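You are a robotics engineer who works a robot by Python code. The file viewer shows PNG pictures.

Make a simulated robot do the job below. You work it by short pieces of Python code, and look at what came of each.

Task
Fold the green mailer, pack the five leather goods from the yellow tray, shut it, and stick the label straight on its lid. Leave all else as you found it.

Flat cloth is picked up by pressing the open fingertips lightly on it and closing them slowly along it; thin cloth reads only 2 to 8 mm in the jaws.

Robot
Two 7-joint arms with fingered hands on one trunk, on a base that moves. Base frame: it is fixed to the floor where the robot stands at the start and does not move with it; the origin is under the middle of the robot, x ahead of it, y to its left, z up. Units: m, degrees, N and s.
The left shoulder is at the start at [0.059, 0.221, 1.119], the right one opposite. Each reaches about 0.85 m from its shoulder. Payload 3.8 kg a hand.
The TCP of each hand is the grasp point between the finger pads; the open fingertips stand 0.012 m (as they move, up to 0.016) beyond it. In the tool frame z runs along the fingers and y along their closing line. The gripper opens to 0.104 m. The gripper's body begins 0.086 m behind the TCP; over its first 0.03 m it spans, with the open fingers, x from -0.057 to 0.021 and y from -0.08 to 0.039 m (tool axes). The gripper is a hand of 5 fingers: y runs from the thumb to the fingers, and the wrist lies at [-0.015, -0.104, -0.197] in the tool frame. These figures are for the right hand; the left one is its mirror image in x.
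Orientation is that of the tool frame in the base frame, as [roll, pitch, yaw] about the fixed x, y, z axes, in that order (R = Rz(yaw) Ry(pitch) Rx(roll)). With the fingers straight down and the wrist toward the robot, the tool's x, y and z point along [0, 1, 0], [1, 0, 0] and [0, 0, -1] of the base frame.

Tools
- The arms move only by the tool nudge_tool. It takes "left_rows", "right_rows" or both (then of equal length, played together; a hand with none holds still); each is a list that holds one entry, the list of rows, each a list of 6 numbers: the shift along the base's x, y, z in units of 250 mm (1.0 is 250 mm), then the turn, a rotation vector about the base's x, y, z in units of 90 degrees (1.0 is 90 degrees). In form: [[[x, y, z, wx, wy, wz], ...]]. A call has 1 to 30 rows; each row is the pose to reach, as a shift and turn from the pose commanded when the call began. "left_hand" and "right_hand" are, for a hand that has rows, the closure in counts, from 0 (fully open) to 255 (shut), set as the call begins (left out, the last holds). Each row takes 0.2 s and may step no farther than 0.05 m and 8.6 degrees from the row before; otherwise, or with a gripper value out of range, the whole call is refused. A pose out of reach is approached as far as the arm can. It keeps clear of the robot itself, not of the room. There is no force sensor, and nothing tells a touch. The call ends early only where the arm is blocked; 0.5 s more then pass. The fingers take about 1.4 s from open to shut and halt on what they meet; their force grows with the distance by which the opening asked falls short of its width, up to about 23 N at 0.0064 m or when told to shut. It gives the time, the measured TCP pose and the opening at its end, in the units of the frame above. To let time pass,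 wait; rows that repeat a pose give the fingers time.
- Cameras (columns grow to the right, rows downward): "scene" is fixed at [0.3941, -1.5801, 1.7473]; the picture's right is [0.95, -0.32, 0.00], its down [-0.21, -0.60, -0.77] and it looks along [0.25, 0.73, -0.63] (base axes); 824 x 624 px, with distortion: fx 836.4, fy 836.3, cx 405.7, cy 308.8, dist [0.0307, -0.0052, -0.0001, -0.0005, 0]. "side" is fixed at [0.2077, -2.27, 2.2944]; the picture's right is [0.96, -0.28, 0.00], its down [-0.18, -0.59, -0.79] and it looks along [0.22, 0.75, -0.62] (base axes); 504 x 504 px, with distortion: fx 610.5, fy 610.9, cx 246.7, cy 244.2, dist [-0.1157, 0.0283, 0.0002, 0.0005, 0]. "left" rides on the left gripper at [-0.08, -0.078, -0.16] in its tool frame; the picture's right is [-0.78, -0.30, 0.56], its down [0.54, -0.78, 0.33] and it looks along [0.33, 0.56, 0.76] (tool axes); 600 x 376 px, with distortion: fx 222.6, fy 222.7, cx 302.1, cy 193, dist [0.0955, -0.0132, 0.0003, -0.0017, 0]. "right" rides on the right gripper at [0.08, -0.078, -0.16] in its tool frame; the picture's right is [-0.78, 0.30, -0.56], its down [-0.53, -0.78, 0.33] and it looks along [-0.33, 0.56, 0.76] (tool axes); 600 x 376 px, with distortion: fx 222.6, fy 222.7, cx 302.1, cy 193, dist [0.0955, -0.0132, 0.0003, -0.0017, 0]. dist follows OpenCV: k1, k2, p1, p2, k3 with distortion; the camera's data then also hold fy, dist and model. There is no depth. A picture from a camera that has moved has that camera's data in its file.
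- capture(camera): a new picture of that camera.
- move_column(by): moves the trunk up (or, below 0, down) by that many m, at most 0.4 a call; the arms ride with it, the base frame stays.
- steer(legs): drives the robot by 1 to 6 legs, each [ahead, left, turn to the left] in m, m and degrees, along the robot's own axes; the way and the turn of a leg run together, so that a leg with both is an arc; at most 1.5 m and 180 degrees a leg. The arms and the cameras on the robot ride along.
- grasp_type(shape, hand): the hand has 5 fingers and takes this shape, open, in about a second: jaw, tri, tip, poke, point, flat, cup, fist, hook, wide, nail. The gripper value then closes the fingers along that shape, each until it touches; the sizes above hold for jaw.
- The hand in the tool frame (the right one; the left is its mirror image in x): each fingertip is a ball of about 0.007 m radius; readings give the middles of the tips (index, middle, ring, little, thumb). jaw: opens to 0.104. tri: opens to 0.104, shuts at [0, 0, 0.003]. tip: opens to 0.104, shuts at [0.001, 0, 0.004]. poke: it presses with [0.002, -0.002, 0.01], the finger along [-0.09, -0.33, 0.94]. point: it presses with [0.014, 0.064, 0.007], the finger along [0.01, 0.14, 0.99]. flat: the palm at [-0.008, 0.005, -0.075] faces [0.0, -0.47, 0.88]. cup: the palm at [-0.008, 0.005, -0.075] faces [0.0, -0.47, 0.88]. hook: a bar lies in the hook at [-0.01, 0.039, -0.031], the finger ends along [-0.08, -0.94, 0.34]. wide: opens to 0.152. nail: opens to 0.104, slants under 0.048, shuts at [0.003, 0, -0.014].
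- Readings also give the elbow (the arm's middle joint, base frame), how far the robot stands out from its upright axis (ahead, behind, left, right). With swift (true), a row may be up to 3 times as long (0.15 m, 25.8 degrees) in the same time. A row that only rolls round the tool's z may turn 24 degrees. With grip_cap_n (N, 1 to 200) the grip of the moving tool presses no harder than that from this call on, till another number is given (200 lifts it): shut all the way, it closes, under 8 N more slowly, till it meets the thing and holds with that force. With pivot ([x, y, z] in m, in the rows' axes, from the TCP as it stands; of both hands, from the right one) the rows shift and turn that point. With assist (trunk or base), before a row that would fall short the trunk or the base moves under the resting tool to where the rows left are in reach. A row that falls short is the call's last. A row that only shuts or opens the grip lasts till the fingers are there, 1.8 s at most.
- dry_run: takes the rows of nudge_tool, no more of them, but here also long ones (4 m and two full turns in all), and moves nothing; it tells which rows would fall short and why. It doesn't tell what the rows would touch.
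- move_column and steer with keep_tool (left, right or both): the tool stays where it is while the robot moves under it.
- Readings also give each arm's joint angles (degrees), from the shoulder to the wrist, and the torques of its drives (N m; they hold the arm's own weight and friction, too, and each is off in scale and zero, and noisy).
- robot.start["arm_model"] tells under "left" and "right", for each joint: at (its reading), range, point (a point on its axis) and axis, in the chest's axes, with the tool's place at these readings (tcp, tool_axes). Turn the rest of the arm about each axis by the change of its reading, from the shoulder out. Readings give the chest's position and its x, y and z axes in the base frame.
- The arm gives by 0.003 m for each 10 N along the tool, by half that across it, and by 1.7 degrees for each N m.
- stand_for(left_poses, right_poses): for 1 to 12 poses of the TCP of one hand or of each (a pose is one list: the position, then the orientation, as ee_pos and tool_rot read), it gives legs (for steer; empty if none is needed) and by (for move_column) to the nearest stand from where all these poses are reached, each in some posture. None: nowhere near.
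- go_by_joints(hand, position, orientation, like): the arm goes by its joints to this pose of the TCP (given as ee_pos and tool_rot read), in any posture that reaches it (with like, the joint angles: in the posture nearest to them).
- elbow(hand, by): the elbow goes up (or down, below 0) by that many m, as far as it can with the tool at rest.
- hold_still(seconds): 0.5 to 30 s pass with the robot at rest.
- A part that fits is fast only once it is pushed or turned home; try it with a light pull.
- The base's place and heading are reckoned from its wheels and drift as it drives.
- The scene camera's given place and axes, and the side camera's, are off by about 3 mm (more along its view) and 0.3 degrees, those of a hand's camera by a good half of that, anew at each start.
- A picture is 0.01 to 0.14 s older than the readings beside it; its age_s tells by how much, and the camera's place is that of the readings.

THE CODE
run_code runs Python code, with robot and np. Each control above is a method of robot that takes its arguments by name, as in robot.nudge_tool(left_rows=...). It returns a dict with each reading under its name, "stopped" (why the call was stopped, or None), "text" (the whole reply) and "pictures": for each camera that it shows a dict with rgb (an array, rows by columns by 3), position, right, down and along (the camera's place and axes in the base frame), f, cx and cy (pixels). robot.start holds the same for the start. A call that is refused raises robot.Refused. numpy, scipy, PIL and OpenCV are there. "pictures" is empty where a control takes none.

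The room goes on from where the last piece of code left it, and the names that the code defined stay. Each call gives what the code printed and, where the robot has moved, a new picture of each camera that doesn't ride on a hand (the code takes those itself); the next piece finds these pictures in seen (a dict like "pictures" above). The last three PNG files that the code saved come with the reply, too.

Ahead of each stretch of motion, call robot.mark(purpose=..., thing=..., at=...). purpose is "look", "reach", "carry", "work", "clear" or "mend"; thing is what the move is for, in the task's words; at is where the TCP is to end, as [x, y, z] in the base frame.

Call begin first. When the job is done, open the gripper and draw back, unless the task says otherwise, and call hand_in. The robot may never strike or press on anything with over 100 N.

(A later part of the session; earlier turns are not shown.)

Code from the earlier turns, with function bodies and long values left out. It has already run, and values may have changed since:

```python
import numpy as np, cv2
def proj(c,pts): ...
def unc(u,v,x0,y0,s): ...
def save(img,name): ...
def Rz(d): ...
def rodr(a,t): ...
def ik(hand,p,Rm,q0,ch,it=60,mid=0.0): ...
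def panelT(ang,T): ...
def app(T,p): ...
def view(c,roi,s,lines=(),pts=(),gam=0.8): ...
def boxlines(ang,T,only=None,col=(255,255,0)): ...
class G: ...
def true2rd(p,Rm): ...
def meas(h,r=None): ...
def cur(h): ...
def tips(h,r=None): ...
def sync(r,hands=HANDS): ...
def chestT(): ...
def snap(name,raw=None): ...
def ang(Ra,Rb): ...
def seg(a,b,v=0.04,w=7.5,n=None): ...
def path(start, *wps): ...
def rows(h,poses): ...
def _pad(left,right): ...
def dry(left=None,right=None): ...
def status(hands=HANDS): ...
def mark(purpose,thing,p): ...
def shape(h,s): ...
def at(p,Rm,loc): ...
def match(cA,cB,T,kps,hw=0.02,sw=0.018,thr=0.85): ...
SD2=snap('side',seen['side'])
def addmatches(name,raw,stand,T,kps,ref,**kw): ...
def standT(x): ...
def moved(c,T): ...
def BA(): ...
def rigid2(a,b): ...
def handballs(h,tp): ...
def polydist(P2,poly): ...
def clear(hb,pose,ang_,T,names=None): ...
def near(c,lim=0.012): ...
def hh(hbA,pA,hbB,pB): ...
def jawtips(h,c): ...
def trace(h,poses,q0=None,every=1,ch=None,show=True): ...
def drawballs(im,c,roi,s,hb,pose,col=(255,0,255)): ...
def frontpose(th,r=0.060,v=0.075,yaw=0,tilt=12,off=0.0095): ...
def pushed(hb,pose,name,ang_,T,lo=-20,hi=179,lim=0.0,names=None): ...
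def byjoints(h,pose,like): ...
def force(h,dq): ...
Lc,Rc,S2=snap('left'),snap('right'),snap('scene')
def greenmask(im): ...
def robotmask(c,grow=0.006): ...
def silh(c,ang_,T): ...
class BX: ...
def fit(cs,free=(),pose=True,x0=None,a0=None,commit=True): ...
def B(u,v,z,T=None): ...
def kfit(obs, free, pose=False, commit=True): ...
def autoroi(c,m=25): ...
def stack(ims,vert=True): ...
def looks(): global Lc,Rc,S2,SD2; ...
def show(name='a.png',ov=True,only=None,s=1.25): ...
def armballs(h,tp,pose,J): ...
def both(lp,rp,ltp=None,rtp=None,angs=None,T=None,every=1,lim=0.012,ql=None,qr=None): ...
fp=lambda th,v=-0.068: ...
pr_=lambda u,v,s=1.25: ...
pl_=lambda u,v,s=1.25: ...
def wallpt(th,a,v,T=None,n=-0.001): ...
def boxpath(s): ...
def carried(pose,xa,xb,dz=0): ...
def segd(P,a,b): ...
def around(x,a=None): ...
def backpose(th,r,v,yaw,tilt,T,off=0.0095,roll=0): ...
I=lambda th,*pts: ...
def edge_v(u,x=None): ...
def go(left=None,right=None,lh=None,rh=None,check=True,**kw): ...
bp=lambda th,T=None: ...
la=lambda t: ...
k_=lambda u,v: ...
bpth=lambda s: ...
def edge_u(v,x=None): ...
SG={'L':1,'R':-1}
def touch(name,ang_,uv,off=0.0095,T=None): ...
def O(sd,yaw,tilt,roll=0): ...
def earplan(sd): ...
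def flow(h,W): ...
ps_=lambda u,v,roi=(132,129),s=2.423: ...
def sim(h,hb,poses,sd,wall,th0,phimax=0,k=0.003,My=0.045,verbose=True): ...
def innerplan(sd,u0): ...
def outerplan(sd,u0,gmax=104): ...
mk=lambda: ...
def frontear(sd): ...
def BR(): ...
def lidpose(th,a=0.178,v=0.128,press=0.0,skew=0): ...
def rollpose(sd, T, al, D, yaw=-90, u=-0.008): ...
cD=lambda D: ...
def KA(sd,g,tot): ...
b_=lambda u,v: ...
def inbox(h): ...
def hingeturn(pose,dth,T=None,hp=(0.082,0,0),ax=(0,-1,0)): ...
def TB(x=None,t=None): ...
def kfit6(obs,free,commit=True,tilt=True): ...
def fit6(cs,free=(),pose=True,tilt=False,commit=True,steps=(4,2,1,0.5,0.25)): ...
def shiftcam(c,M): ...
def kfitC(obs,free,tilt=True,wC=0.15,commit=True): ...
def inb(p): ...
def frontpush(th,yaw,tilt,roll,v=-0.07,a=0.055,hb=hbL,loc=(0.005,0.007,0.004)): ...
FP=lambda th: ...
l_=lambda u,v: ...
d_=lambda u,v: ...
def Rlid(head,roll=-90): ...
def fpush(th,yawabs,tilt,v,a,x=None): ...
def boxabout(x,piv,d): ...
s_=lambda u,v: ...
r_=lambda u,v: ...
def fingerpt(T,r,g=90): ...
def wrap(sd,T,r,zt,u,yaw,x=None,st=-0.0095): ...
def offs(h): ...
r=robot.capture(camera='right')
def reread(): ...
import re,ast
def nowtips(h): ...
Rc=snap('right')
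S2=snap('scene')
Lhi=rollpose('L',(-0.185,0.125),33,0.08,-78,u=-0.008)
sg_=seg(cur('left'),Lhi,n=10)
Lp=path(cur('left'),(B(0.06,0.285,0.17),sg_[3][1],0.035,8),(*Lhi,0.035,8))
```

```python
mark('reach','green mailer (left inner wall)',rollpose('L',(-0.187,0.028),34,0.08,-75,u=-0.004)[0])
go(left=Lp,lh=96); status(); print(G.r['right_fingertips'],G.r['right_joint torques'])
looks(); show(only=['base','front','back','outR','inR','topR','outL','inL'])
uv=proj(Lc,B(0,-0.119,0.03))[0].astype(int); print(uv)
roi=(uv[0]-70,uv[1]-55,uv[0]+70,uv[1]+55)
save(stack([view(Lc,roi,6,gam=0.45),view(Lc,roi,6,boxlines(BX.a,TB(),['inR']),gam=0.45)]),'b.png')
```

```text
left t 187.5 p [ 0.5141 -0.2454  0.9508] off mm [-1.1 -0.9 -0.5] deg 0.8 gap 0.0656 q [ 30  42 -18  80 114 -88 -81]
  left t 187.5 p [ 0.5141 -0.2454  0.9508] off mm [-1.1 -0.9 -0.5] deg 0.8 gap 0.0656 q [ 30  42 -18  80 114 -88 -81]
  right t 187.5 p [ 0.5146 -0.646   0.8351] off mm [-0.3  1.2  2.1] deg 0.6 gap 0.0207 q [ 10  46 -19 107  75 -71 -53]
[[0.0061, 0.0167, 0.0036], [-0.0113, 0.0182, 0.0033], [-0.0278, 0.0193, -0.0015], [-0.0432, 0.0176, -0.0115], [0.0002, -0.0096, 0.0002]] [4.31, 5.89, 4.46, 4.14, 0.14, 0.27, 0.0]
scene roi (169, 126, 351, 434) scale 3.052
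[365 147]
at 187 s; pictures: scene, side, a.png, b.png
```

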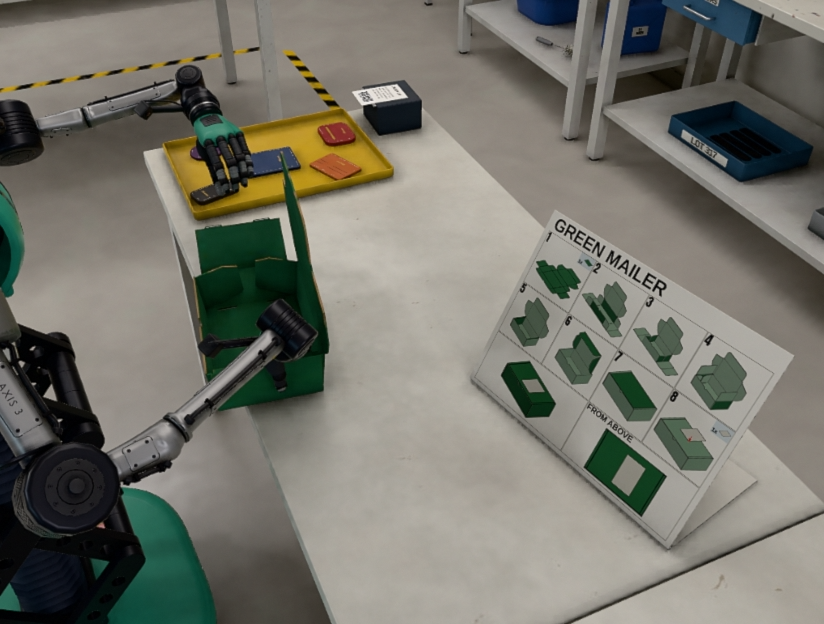

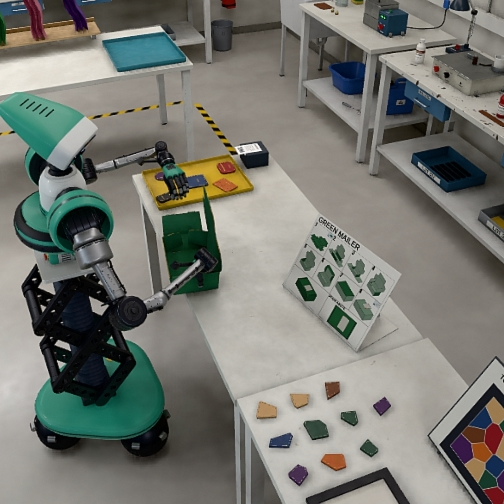

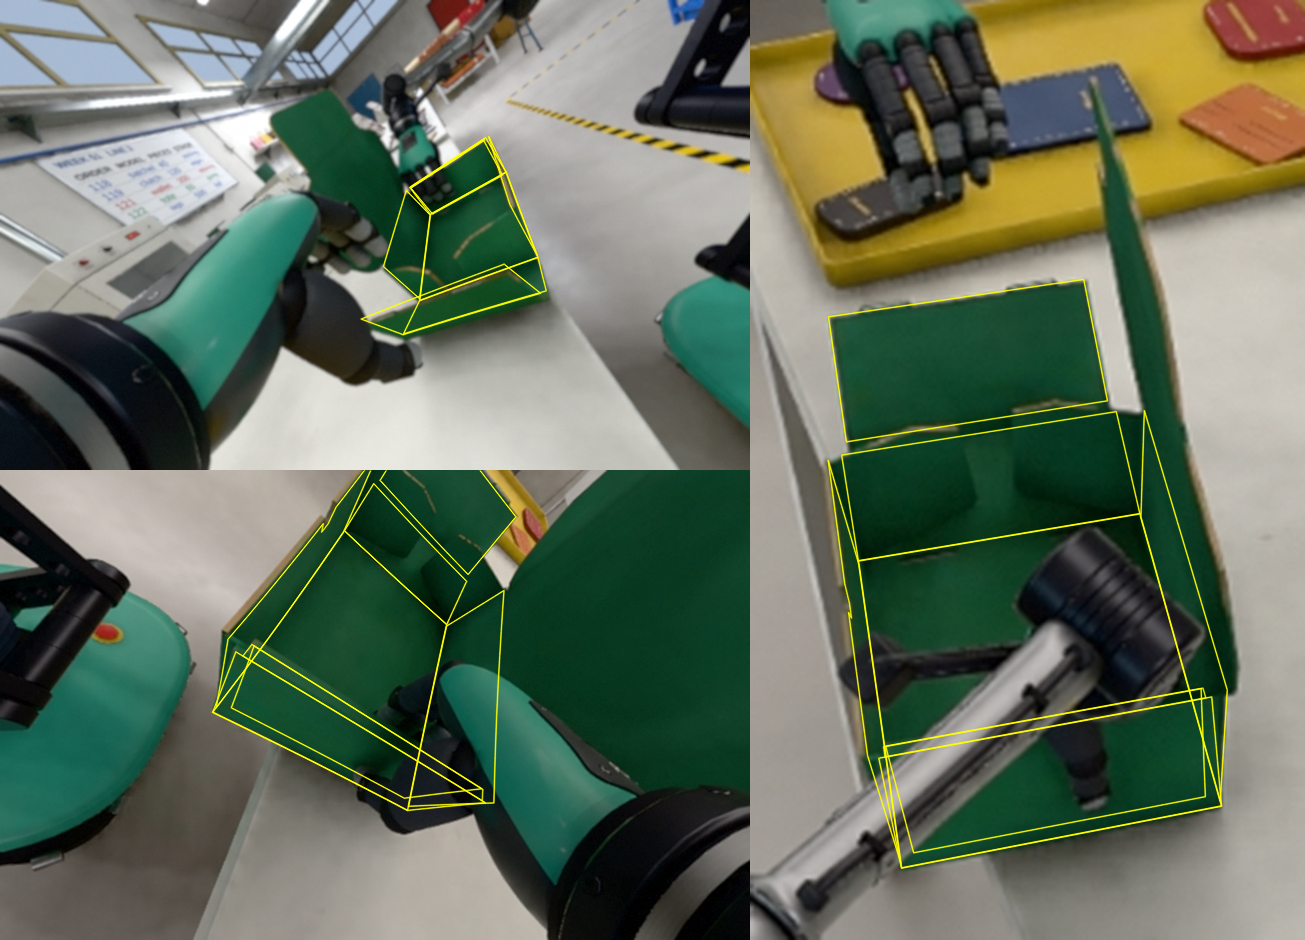

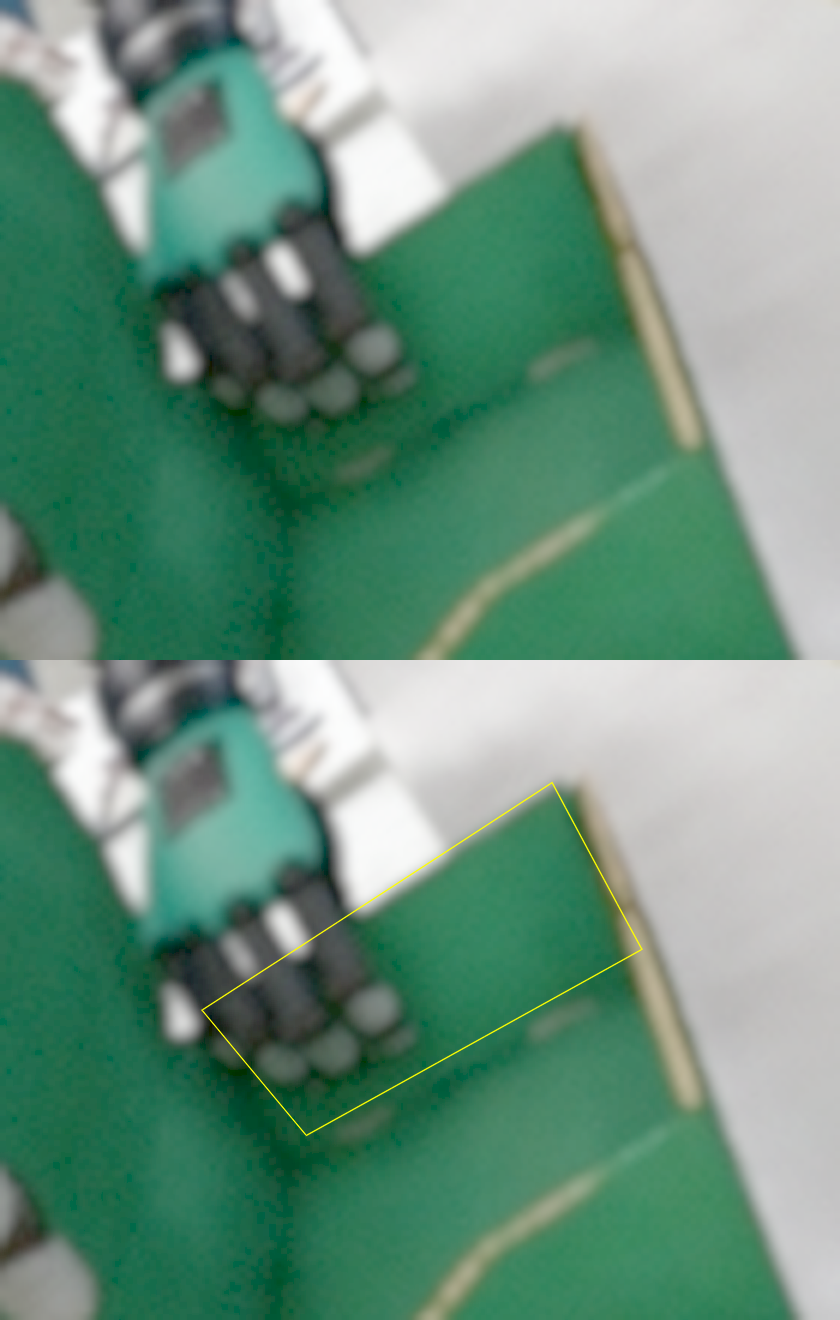

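```python
save(stack([view(Rc,(150,110,300,230),7,gam=0.5)]),'b.png')
save(view(Lc,(280,95,450,280),6,gam=0.5),'a.png')
save(view(S2,(185,205,340,420),5,gam=0.5),'c.png')
```

```text
at 187 s; pictures: b.png, a.png, c.png
```

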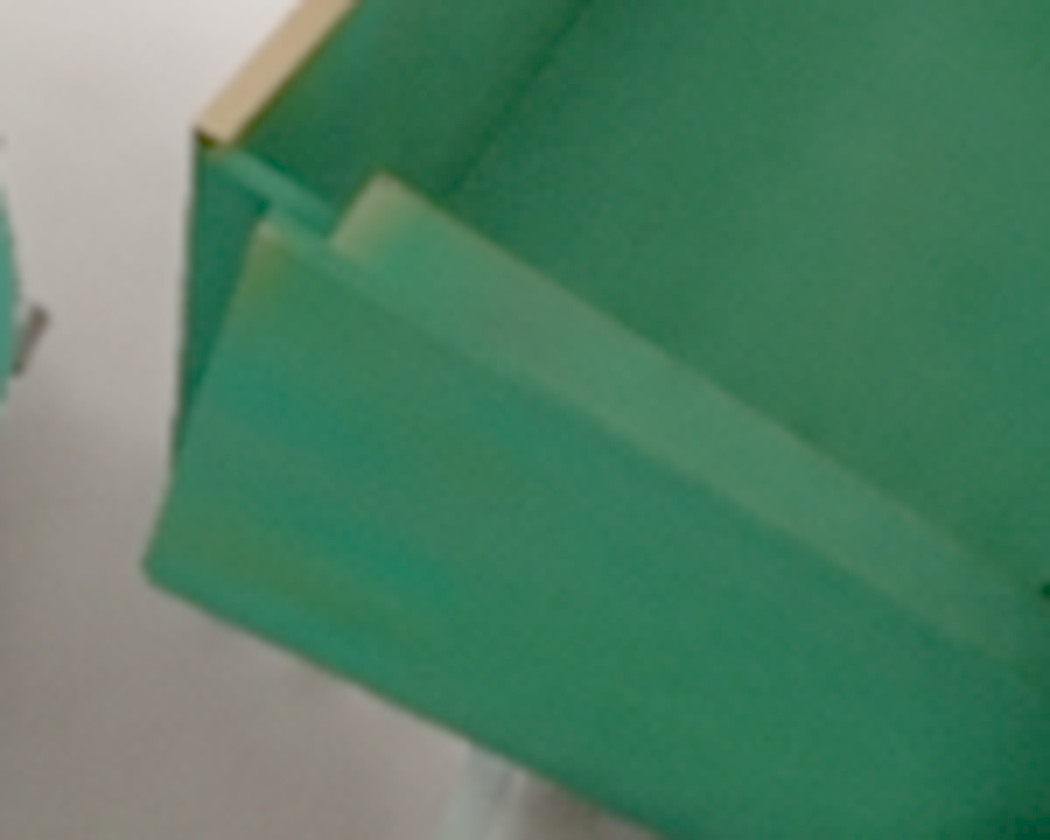

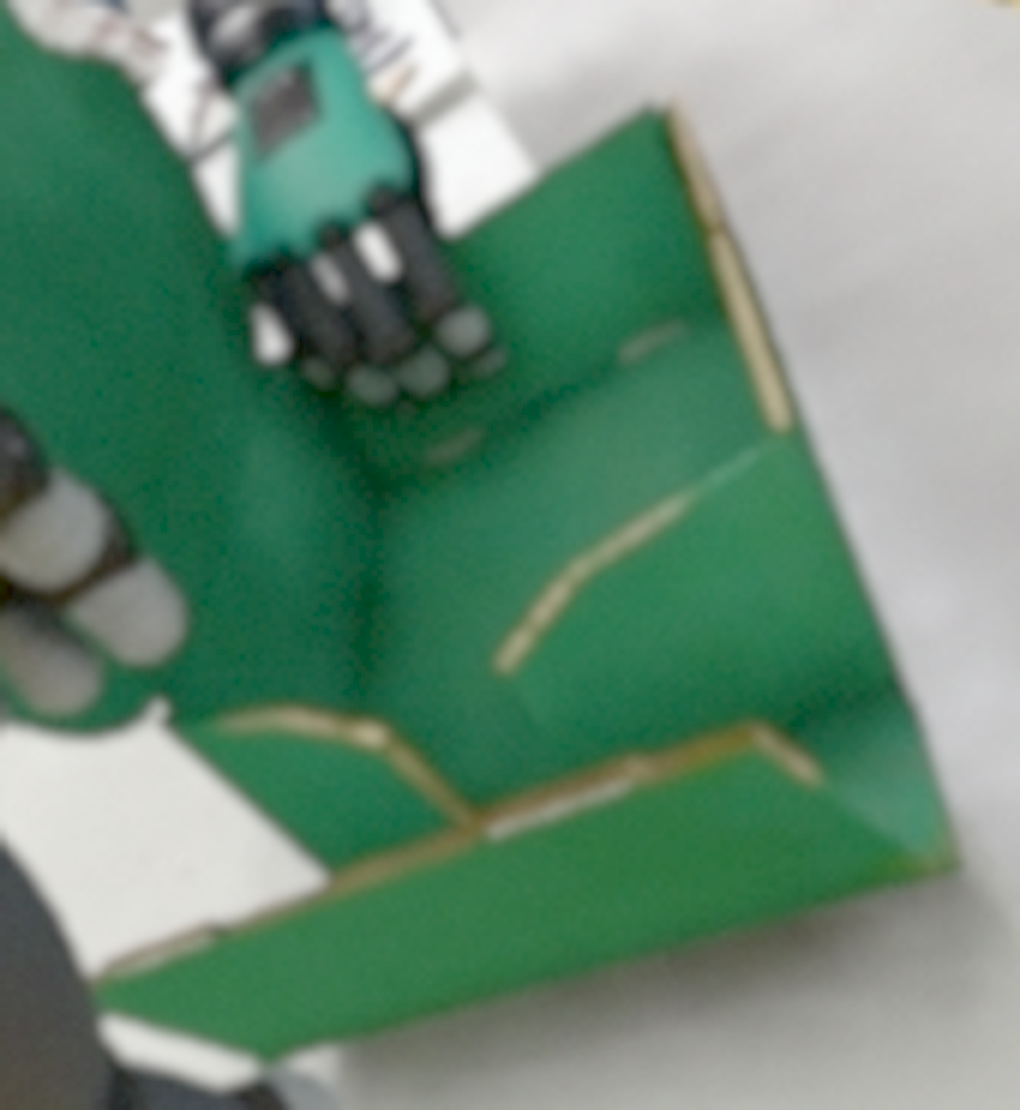

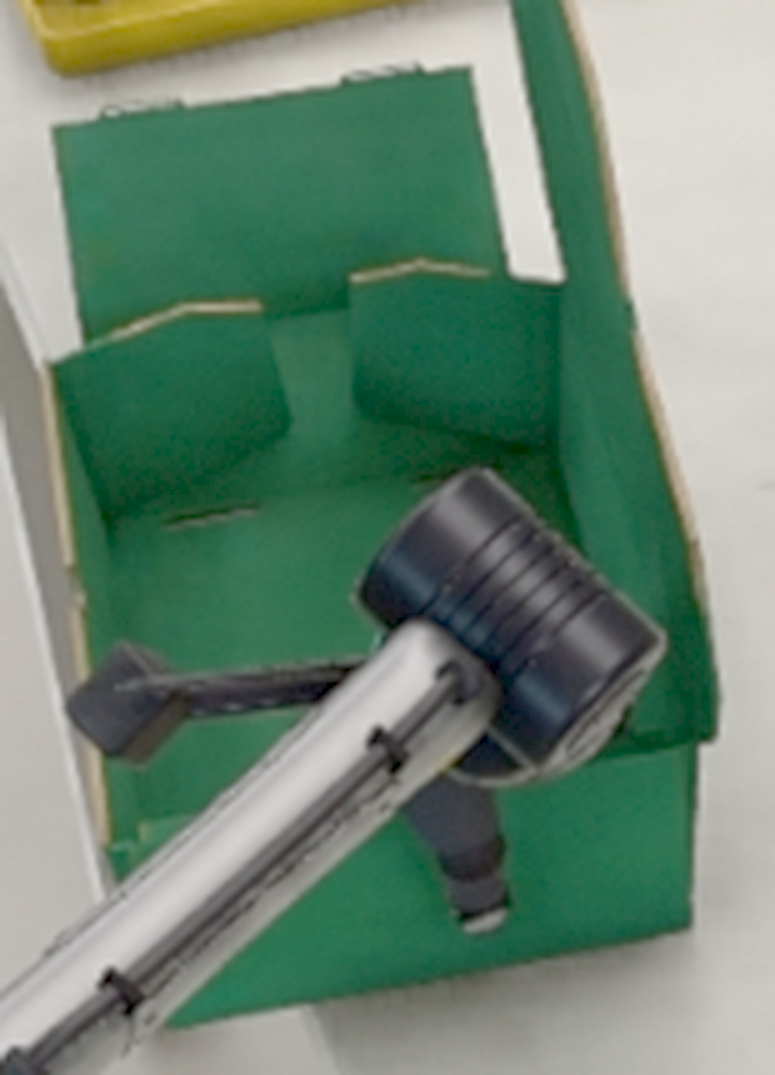

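```python
r_=lambda u,v:unc(u,v,150,110,7); l_=lambda u,v:unc(u,v,280,95,6); s_=lambda u,v:unc(u,v,185,205,5)
obs=[(Rc,'base',(-.082,-.128),r_(143,570)),(Rc,'outR',(-.082,-.204),r_(266,225)),(Rc,'topR',(-.079,-.2115),r_(380,174)),(Rc,'front',(-.159,-.1225),r_(208,138)),
(Lc,'front',(-.159,-.1225),l_(672,100)),(Lc,'front',(-.159,.1225),l_(783,434)),(Lc,'outL',(-.082,.203),l_(962,860)),(Lc,'outL',(.082,.203),l_(268,1058)),(Lc,'inL',(-.075,.286),l_(755,728)),(Lc,'back',(.159,.1225),l_(165,718)),(Lc,'efL',(-.141,.199),l_(503,672)),(Lc,'ebL',(.141,.199),l_(378,738)),
(Lc,'inR',(-.043,-.2865),l_(652,343)),(Lc,'inR',(.043,-.2865),l_(453,449)),(Lc,'inL',(-.043,.2865),l_(560,809)),(Lc,'topR',(-.079,-.2105),l_(648,108)),
(S2,'front',(-.159,.1225),s_(48,364)),(S2,'front',(-.159,-.1225),s_(106,846)),(S2,'base',(.082,-.128),s_(692,925)),(S2,'base',(-.082,.124),s_(108,522)),(S2,'back',(.159,.1225),s_(563,286)),(S2,'inL',(-.075,.286),s_(52,128)),(S2,'inL',(.075,.286),s_(471,68)),(S2,'efL',(-.141,.199),s_(262,305)),(S2,'ebL',(.141,.199),s_(351,278)),(S2,'topR',(-.079,-.2115),s_(140,823)),(S2,'base',(-.043,.119),s_(212,518))]
BX.a.update(KA('R',92,262))
kfitC(obs,['front','back','outR','topR','inR','outL','inL','efL','ebL'],tilt=False,commit=False,wC=0.3)
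kfit6(obs,['front','back','outR','topR','inR','outL','inL','efL','ebL'],tilt=False)
Ts=panelT(BX.a,TB()); print('tab',np.round(inb(app(Ts['inR'],[0.043,-.288,-0.001])),4),'R tips',np.round(inb(tips('right')),4).tolist())
print(near(clear(handballs('right',G.r['right_fingertips']),meas('right'),BX.a,TB()),0.02))
```

```text
box [ 0.5053 -0.5226 -4.0675] tilt [0. 0. 0.] {'front': 85.7, 'back': 85.7, 'lid': 10.0, 'ebL': 62.9, 'efL': 69.1, 'topL': 24.0, 'outL': 14.2, 'ebR': 90.0, 'efR': 90.0, 'topR': 96.5, 'outR': 89.2, 'inR': 62.2, 'inL': 29.4, 'wingL': -1.4} dC [ 0.88 -2.3  -0.01] 
res [1.  0.9 1.  2.  2.7 3.3 0.5 0.5 1.  0.9 1.4 0.4 0.3 0.2 1.3 0.9 1.4 1.1 1.1 1.7 2.  0.3 0.1 0.8 0.6 0.4 0.5]
base corners z [0. 0. 0. 0.]
box [ 0.5047 -0.5211 -4.1453] tilt [0. 0. 0.] {'front': 85.4, 'back': 85.5, 'lid': 10.0, 'ebL': 62.6, 'efL': 69.3, 'topL': 24.0, 'outL': 13.4, 'ebR': 90.0, 'efR': 90.0, 'topR': 93.5, 'outR': 89.4, 'inR': 64.7, 'inL': 30.4, 'wingL': -1.4} 
res [1.5 1.3 1.2 1.5 2.7 3.5 1.  0.5 1.4 1.2 2.  0.3 0.5 0.3 1.1 0.9 2.1 1.7 0.5 1.9 2.4 0.3 0.5 1.2 0.5 1.  1. ]
base corners z [0. 0. 0. 0.]
tab [ 0.043  -0.0888  0.0053] R tips [[0.0133, -0.107, 0.0297], [0.0308, -0.106, 0.0299], [0.0473, -0.1055, 0.0347], [0.0627, -0.1077, 0.0447], [0.0184, -0.1335, 0.0328]]
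inR:mid3 -7 outR:th3 -3 ebR:th3 1 wingR:palm 2 lid:palm 2 topR:lit1 13 back:lit1 14 efR:idx3 19
at 187 s; pictures: none, as the robot has not moved
```

```python
hb=handballs('right',G.r['right_fingertips']); roi=(320,105,410,185)
im=view(Lc,roi,11,[(np.array([B(-.075,-0.1165,0),B(.075,-0.1165,0)]),(255,255,0)),(np.array([B(-.075,-0.0965,0),B(.075,-0.0965,0)]),(255,128,0)),(np.array([B(-.079,-0.1165,0.079),B(.079,-0.1165,0.079)]),(255,255,0))],pts=list(tips('right')),gam=0.45)
save(im,'a.png')
roi=(240,130,420,320); im=view(Rc,roi,5,pts=list(tips('right')),gam=0.5); save(drawballs(im,Rc,np.array(roi),5,hb,meas('right')),'b.png')
for l in G.log[-8:]: print(l['t'],l['right_finger_gap'],np.round(np.array(l['right_fingertips'])[:,1],4))
```

```text
173.7 0.0642 [ 0.039   0.0392  0.0402  0.0419 -0.0403]
175.4 0.0608 [ 0.0351  0.0335  0.0332  0.0334 -0.0403]
179.2 0.0651 [ 0.0401  0.0393  0.0403  0.0425 -0.0403]
180.6 0.0517 [ 0.0317  0.0341  0.0328  0.035  -0.0337]
181.7 0.0426 [ 0.03    0.0315  0.03    0.0297 -0.0226]
183.0 0.0343 [ 0.0241  0.0249  0.0255  0.0236 -0.0158]
183.9 0.0256 [ 0.0184  0.0194  0.0211  0.0205 -0.0098]
187.5 0.0207 [ 0.0167  0.0182  0.0193  0.0176 -0.0096]
at 187 s; pictures: a.png, b.png
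```

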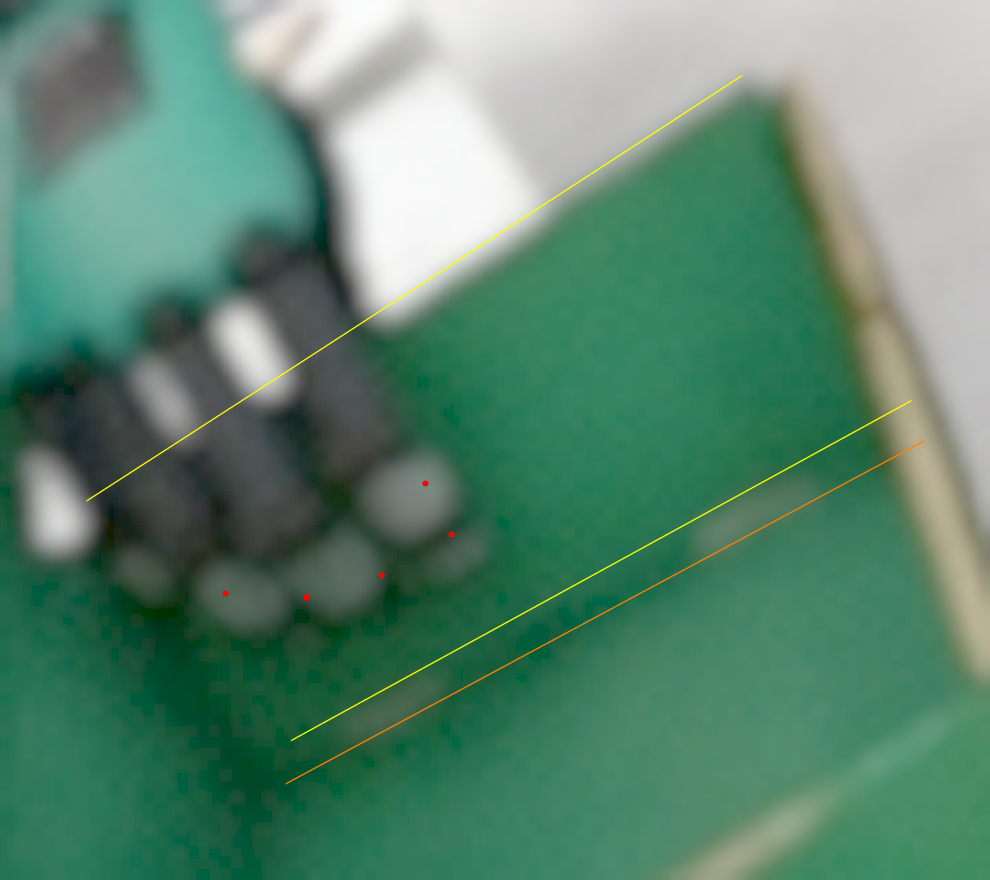

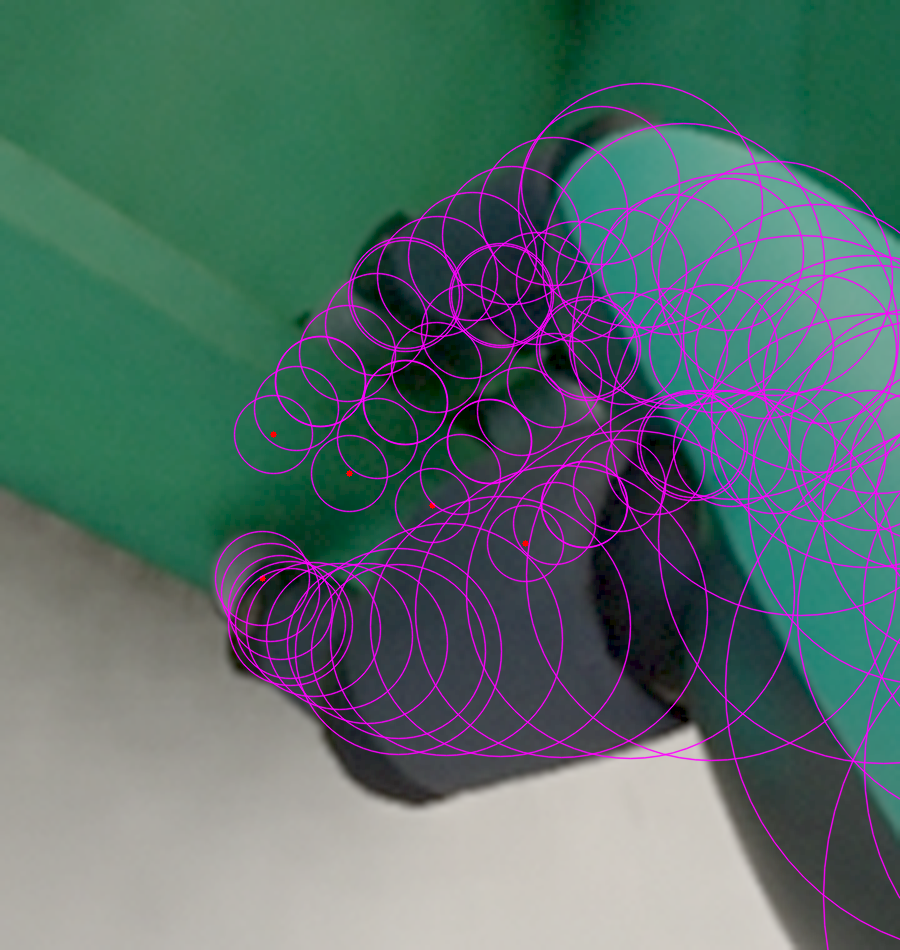

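```python
BX.a.update(KA('R',90,263))
def tiltabout(pose,d,pt,sd):
    r=rodr(BR()@[-SG[sd],0,0],np.radians(d)); return pt+r@(pose[0]-pt),r@pose[1]
R0=cur('right'); th=tips('right')[4]
R1=tiltabout((R0[0]+[0,0,0.0035],R0[1]),6,th,'R'); print(np.round(inb(np.array(G.r['right_fingertips'])@R1[1].T+R1[0]),4))
mark('work','green mailer (press the right inner wall home)',R1[0])
go(right=seg(R0,R1,n=3)+[R1]*2,rh=255)
print(G.r['right_joint torques'],G.r['right_fingertips'])
looks(); roi=(320,105,410,185)
save(view(Lc,roi,11,[(np.array([B(-.075,-0.1165,0),B(.075,-0.1165,0)]),(255,255,0)),(np.array([B(-.079,-0.1165,0.079),B(.079,-0.1165,0.079)]),(255,255,0))],gam=0.45),'b.png'); show(only=['base','front','back','outR','topR'])
```

```text
[[ 0.0136 -0.1082  0.0335]
 [ 0.0311 -0.1072  0.034 ]
 [ 0.0476 -0.107   0.0388]
 [ 0.0629 -0.1101  0.0485]
 [ 0.0188 -0.1348  0.0342]]
  right t 189.2 p [ 0.5155 -0.6455  0.8365] off mm [ 0.6  2.  -0.9] deg 0.3 gap 0.0185 q [  7  46 -16 106  81 -68 -58]
[6.42, 6.55, 6.23, 5.93, 0.58, 0.68, 0.04] [[0.0069, 0.0173, 0.004], [-0.0105, 0.0177, 0.0027], [-0.0272, 0.0179, -0.0008], [-0.0424, 0.0164, -0.0136], [0.0006, -0.008, 0.001]]
scene roi (168, 126, 348, 433) scale 3.062
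at 189 s; pictures: scene, side, b.png, a.png
```

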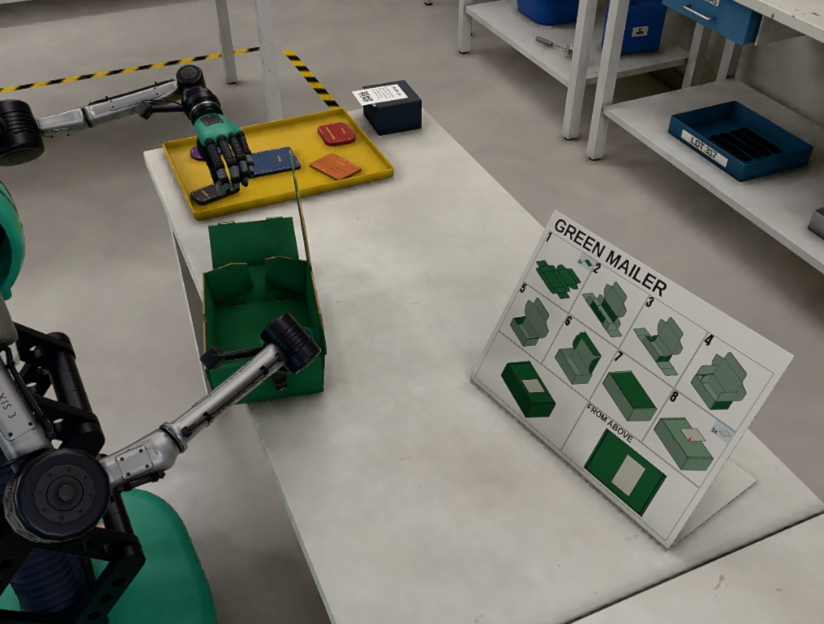

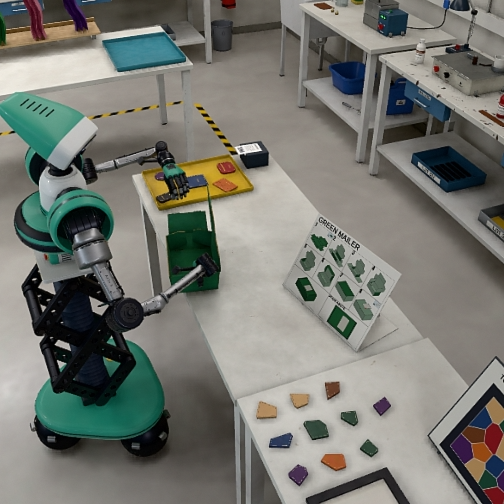

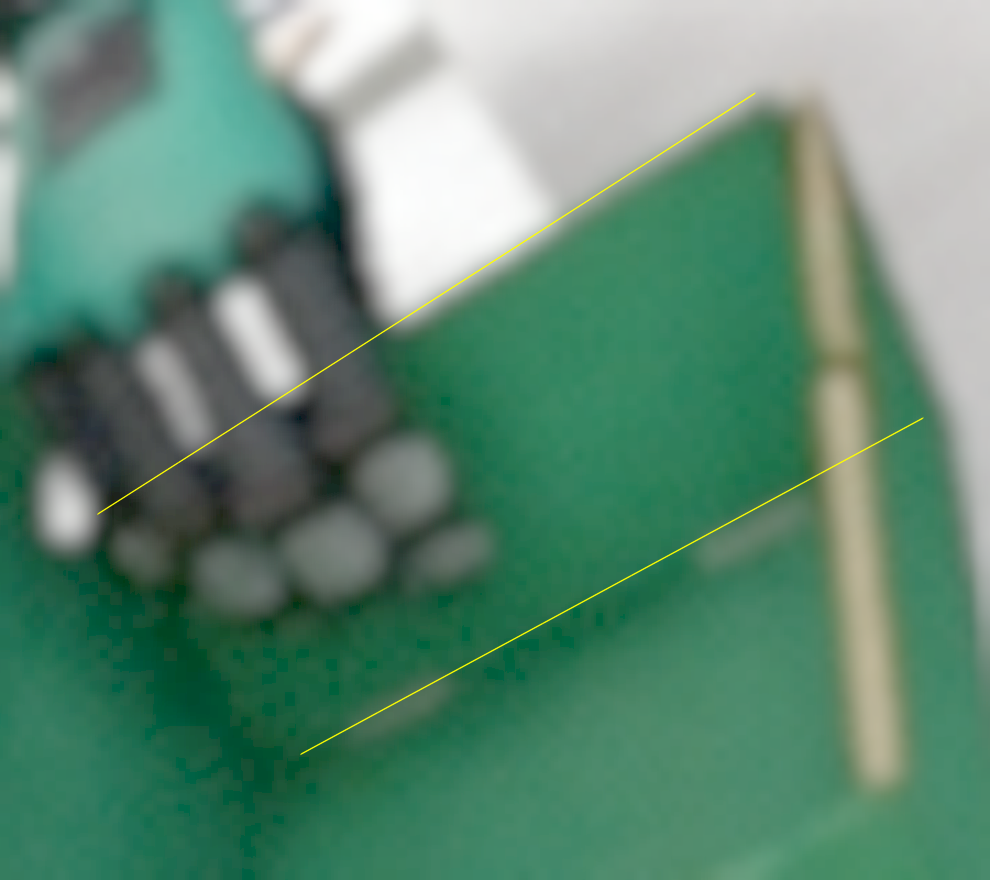

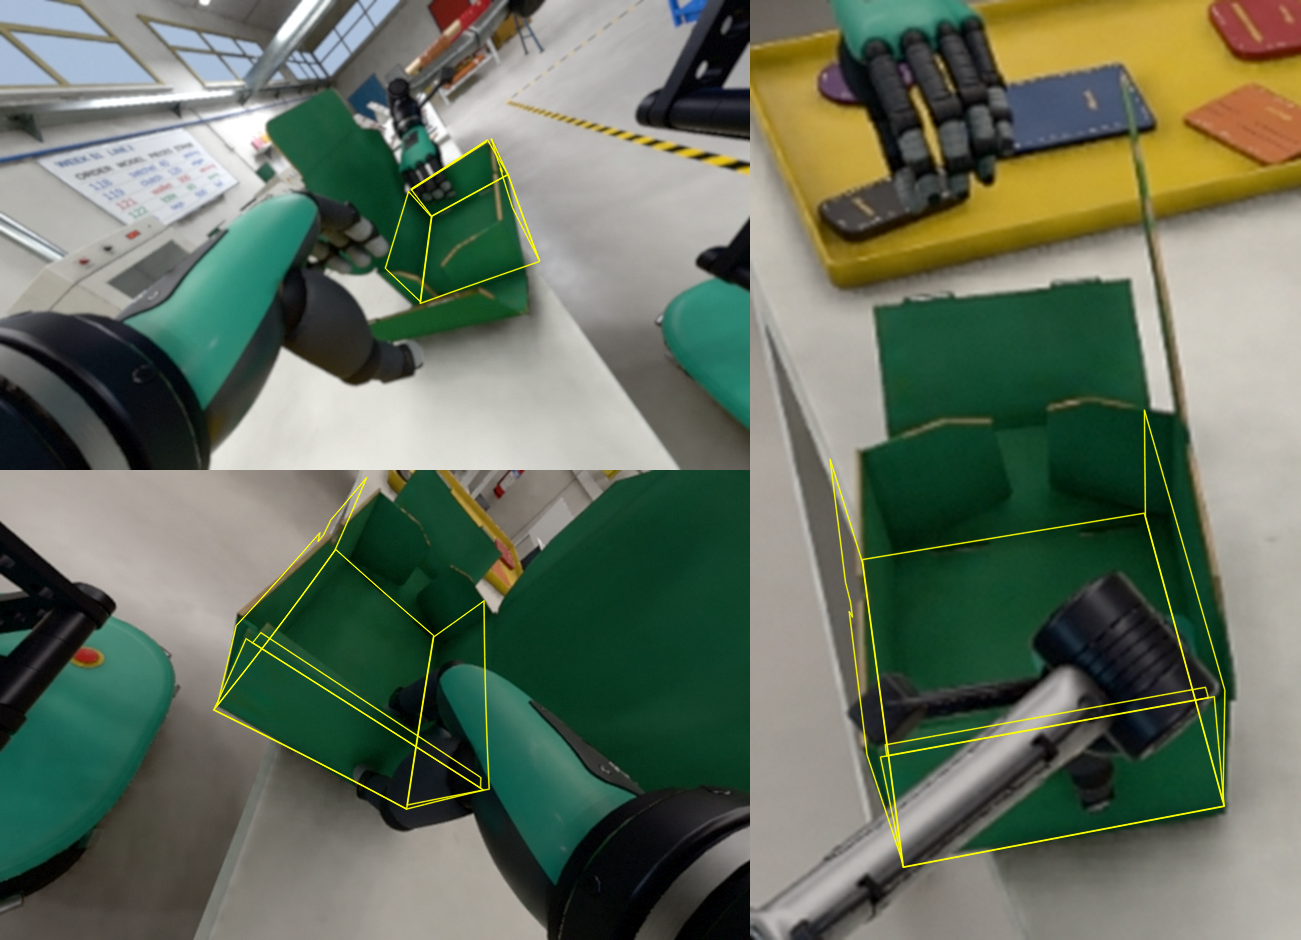

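```python
BX.x=np.array([0.515,-0.522,-9.]); fit6([S2,SD2,Rc],free=['front','back','lid','outL'])
save(stack([view(Rc,(160,95,290,205),8,gam=0.5)]),'b.png')
save(view(S2,(190,335,250,410),12,gam=0.5),'c.png')
print(near(clear(handballs('right',G.r['right_fingertips']),meas('right'),{**BX.a,**KA('R',90,270)},TB()),0.02)); print(np.round(inb(tips('right')),4).tolist())
```

```text
box [ 0.5143 -0.5237 -7.7966] tilt [0. 0. 0.] {'front': 83.3, 'back': 86.5, 'lid': 6.8, 'ebL': 62.6, 'efL': 69.3, 'topL': 24.0, 'outL': 17.6, 'ebR': 90.0, 'efR': 90.0, 'topR': 86.5, 'outR': 90.0, 'inR': 86.5, 'inL': 30.4, 'wingL': -1.4}
outR:th3 -8 ebR:th3 -4 inR:th3 2 wingR:palm 4 lid:palm 4 topR:th2 14 back:lit1 17 efR:th3 18
[[0.0102, -0.1032, 0.0324], [0.0276, -0.1023, 0.0336], [0.0443, -0.1018, 0.037], [0.0597, -0.1041, 0.0495], [0.0175, -0.1284, 0.0327]]
at 189 s; pictures: b.png, c.png
```

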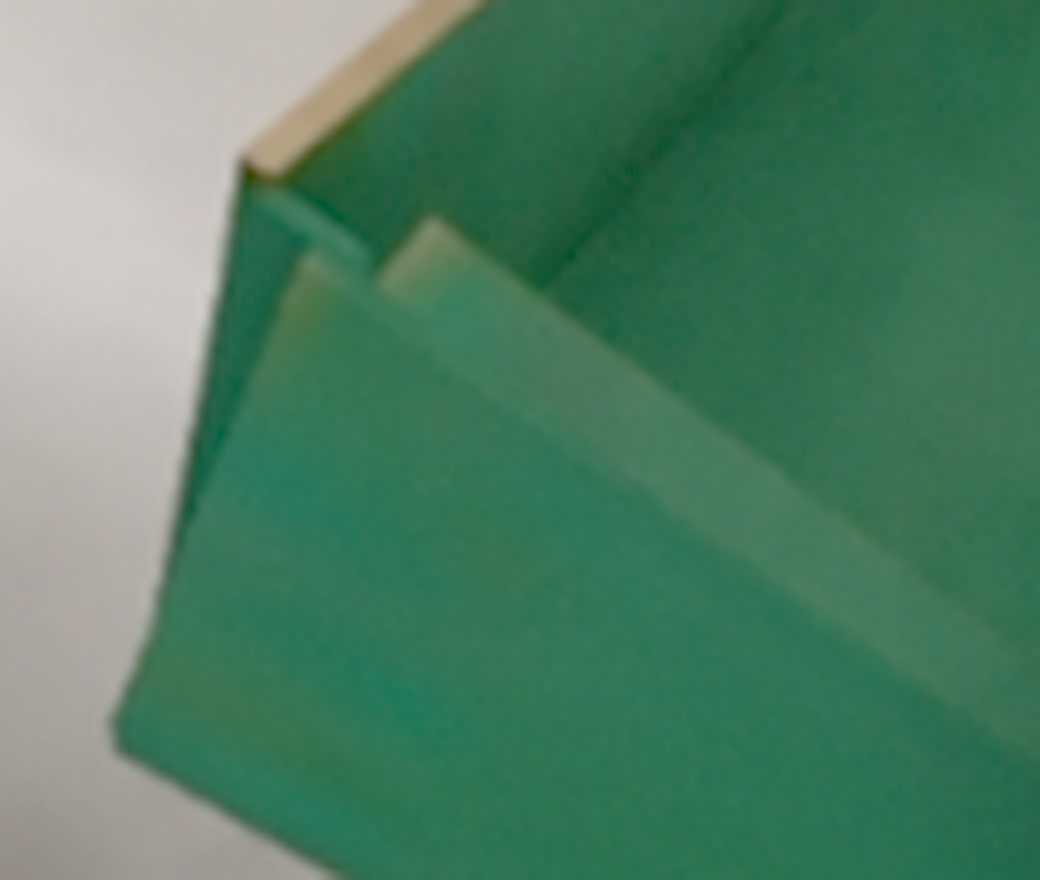

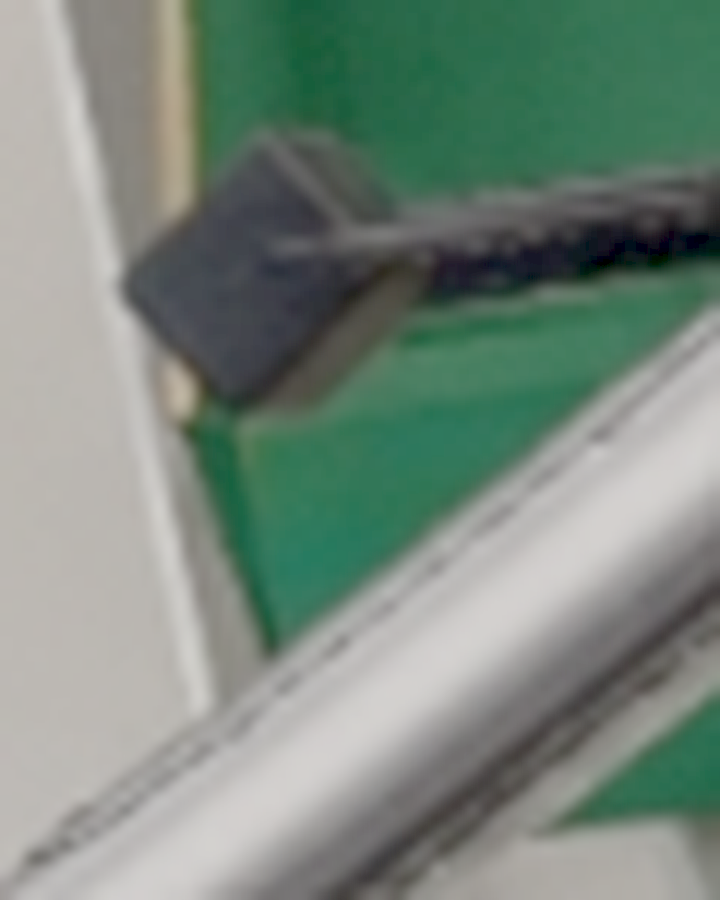

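```python
R1=cur('right'); th=tips('right')[4]
def yawabout(pose,d,pt,sh=(0,0,0)): r=Rz(d); return pt+r@(pose[0]-pt)+sh,r@pose[1]
R2=yawabout(R1,11,th,(0.028,0.003,0)); th2=th+[0.028,0.003,0]
x1=boxabout(BX.x,(0.0175,-0.1284),11)+[0.028,0.003,0]; print(x1,[round(edge_u(v,x1),3) for v in (-.126,0,.126)])
BX.x=x1
R3=tiltabout((R2[0]-[0,0,0.006],R2[1]),-8,th2,'R')
Rp=seg(R1,R2,n=4)+seg(R2,R3,n=3)+[R3]
both(None,Rp,lim=0.006,every=7)
mark('work','green mailer (press the right tabs home)',R3[0])
go(right=Rp,rh=255)
print(G.r['right_joint torques'],G.r['right_fingertips'])
looks(); fit6([S2,SD2,Rc],free=['front','back','lid','outL']); uv=proj(Lc,B(0,-0.119,0.03))[0].astype(int); roi=(uv[0]-45,uv[1]-42,uv[0]+45,uv[1]+38)
save(view(Lc,roi,11,[(np.array([B(-.075,-0.1165,0),B(.075,-0.1165,0)]),(255,255,0)),(np.array([B(-.079,-0.1165,0.079),B(.079,-0.1165,0.079)]),(255,255,0))],gam=0.45),'b.png'); show(only=['base','front','back','outR','topR'])
```

```text
[ 0.5175 -0.523   3.2034] [np.float64(-0.07), np.float64(-0.073), np.float64(-0.075)]
0   L[] R[inR:lit3 -7 outR:th3 -5 efR:th3 0 ebR:lit3 2]
7   L[] R[outR:th3 -5 inR:idx3 -4 ebR:th3 -2 wingR:wrist 3 lid:palm 5]
end q [ 31  42 -18  79 115 -88 -82] [ 26  47 -32  97  81 -75 -63]
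  right t 191.1 p [ 0.5411 -0.6427  0.8355] off mm [-0.7  2.2  4.9] deg 0.7 gap 0.019 q [ 22  42 -26  97  78 -79 -63]
[5.51, 6.93, 3.86, 2.93, -0.61, 0.05, -0.09] [[0.0041, 0.0183, 0.0027], [-0.0111, 0.0159, 0.0023], [-0.0267, 0.0158, -0.0009], [-0.042, 0.0151, -0.0121], [0.0005, -0.0085, 0.0003]]
box [ 0.5207 -0.5235  1.4893] tilt [0. 0. 0.] {'front': 84.9, 'back': 86.3, 'lid': 6.7, 'ebL': 62.6, 'efL': 69.3, 'topL': 24.0, 'outL': 18.6, 'ebR': 90.0, 'efR': 90.0, 'topR': 86.5, 'outR': 90.0, 'inR': 86.5, 'inL': 30.4, 'wingL': -1.4}
scene roi (166, 123, 371, 434) scale 3.023
at 191 s; pictures: scene, side, b.png, a.png
```

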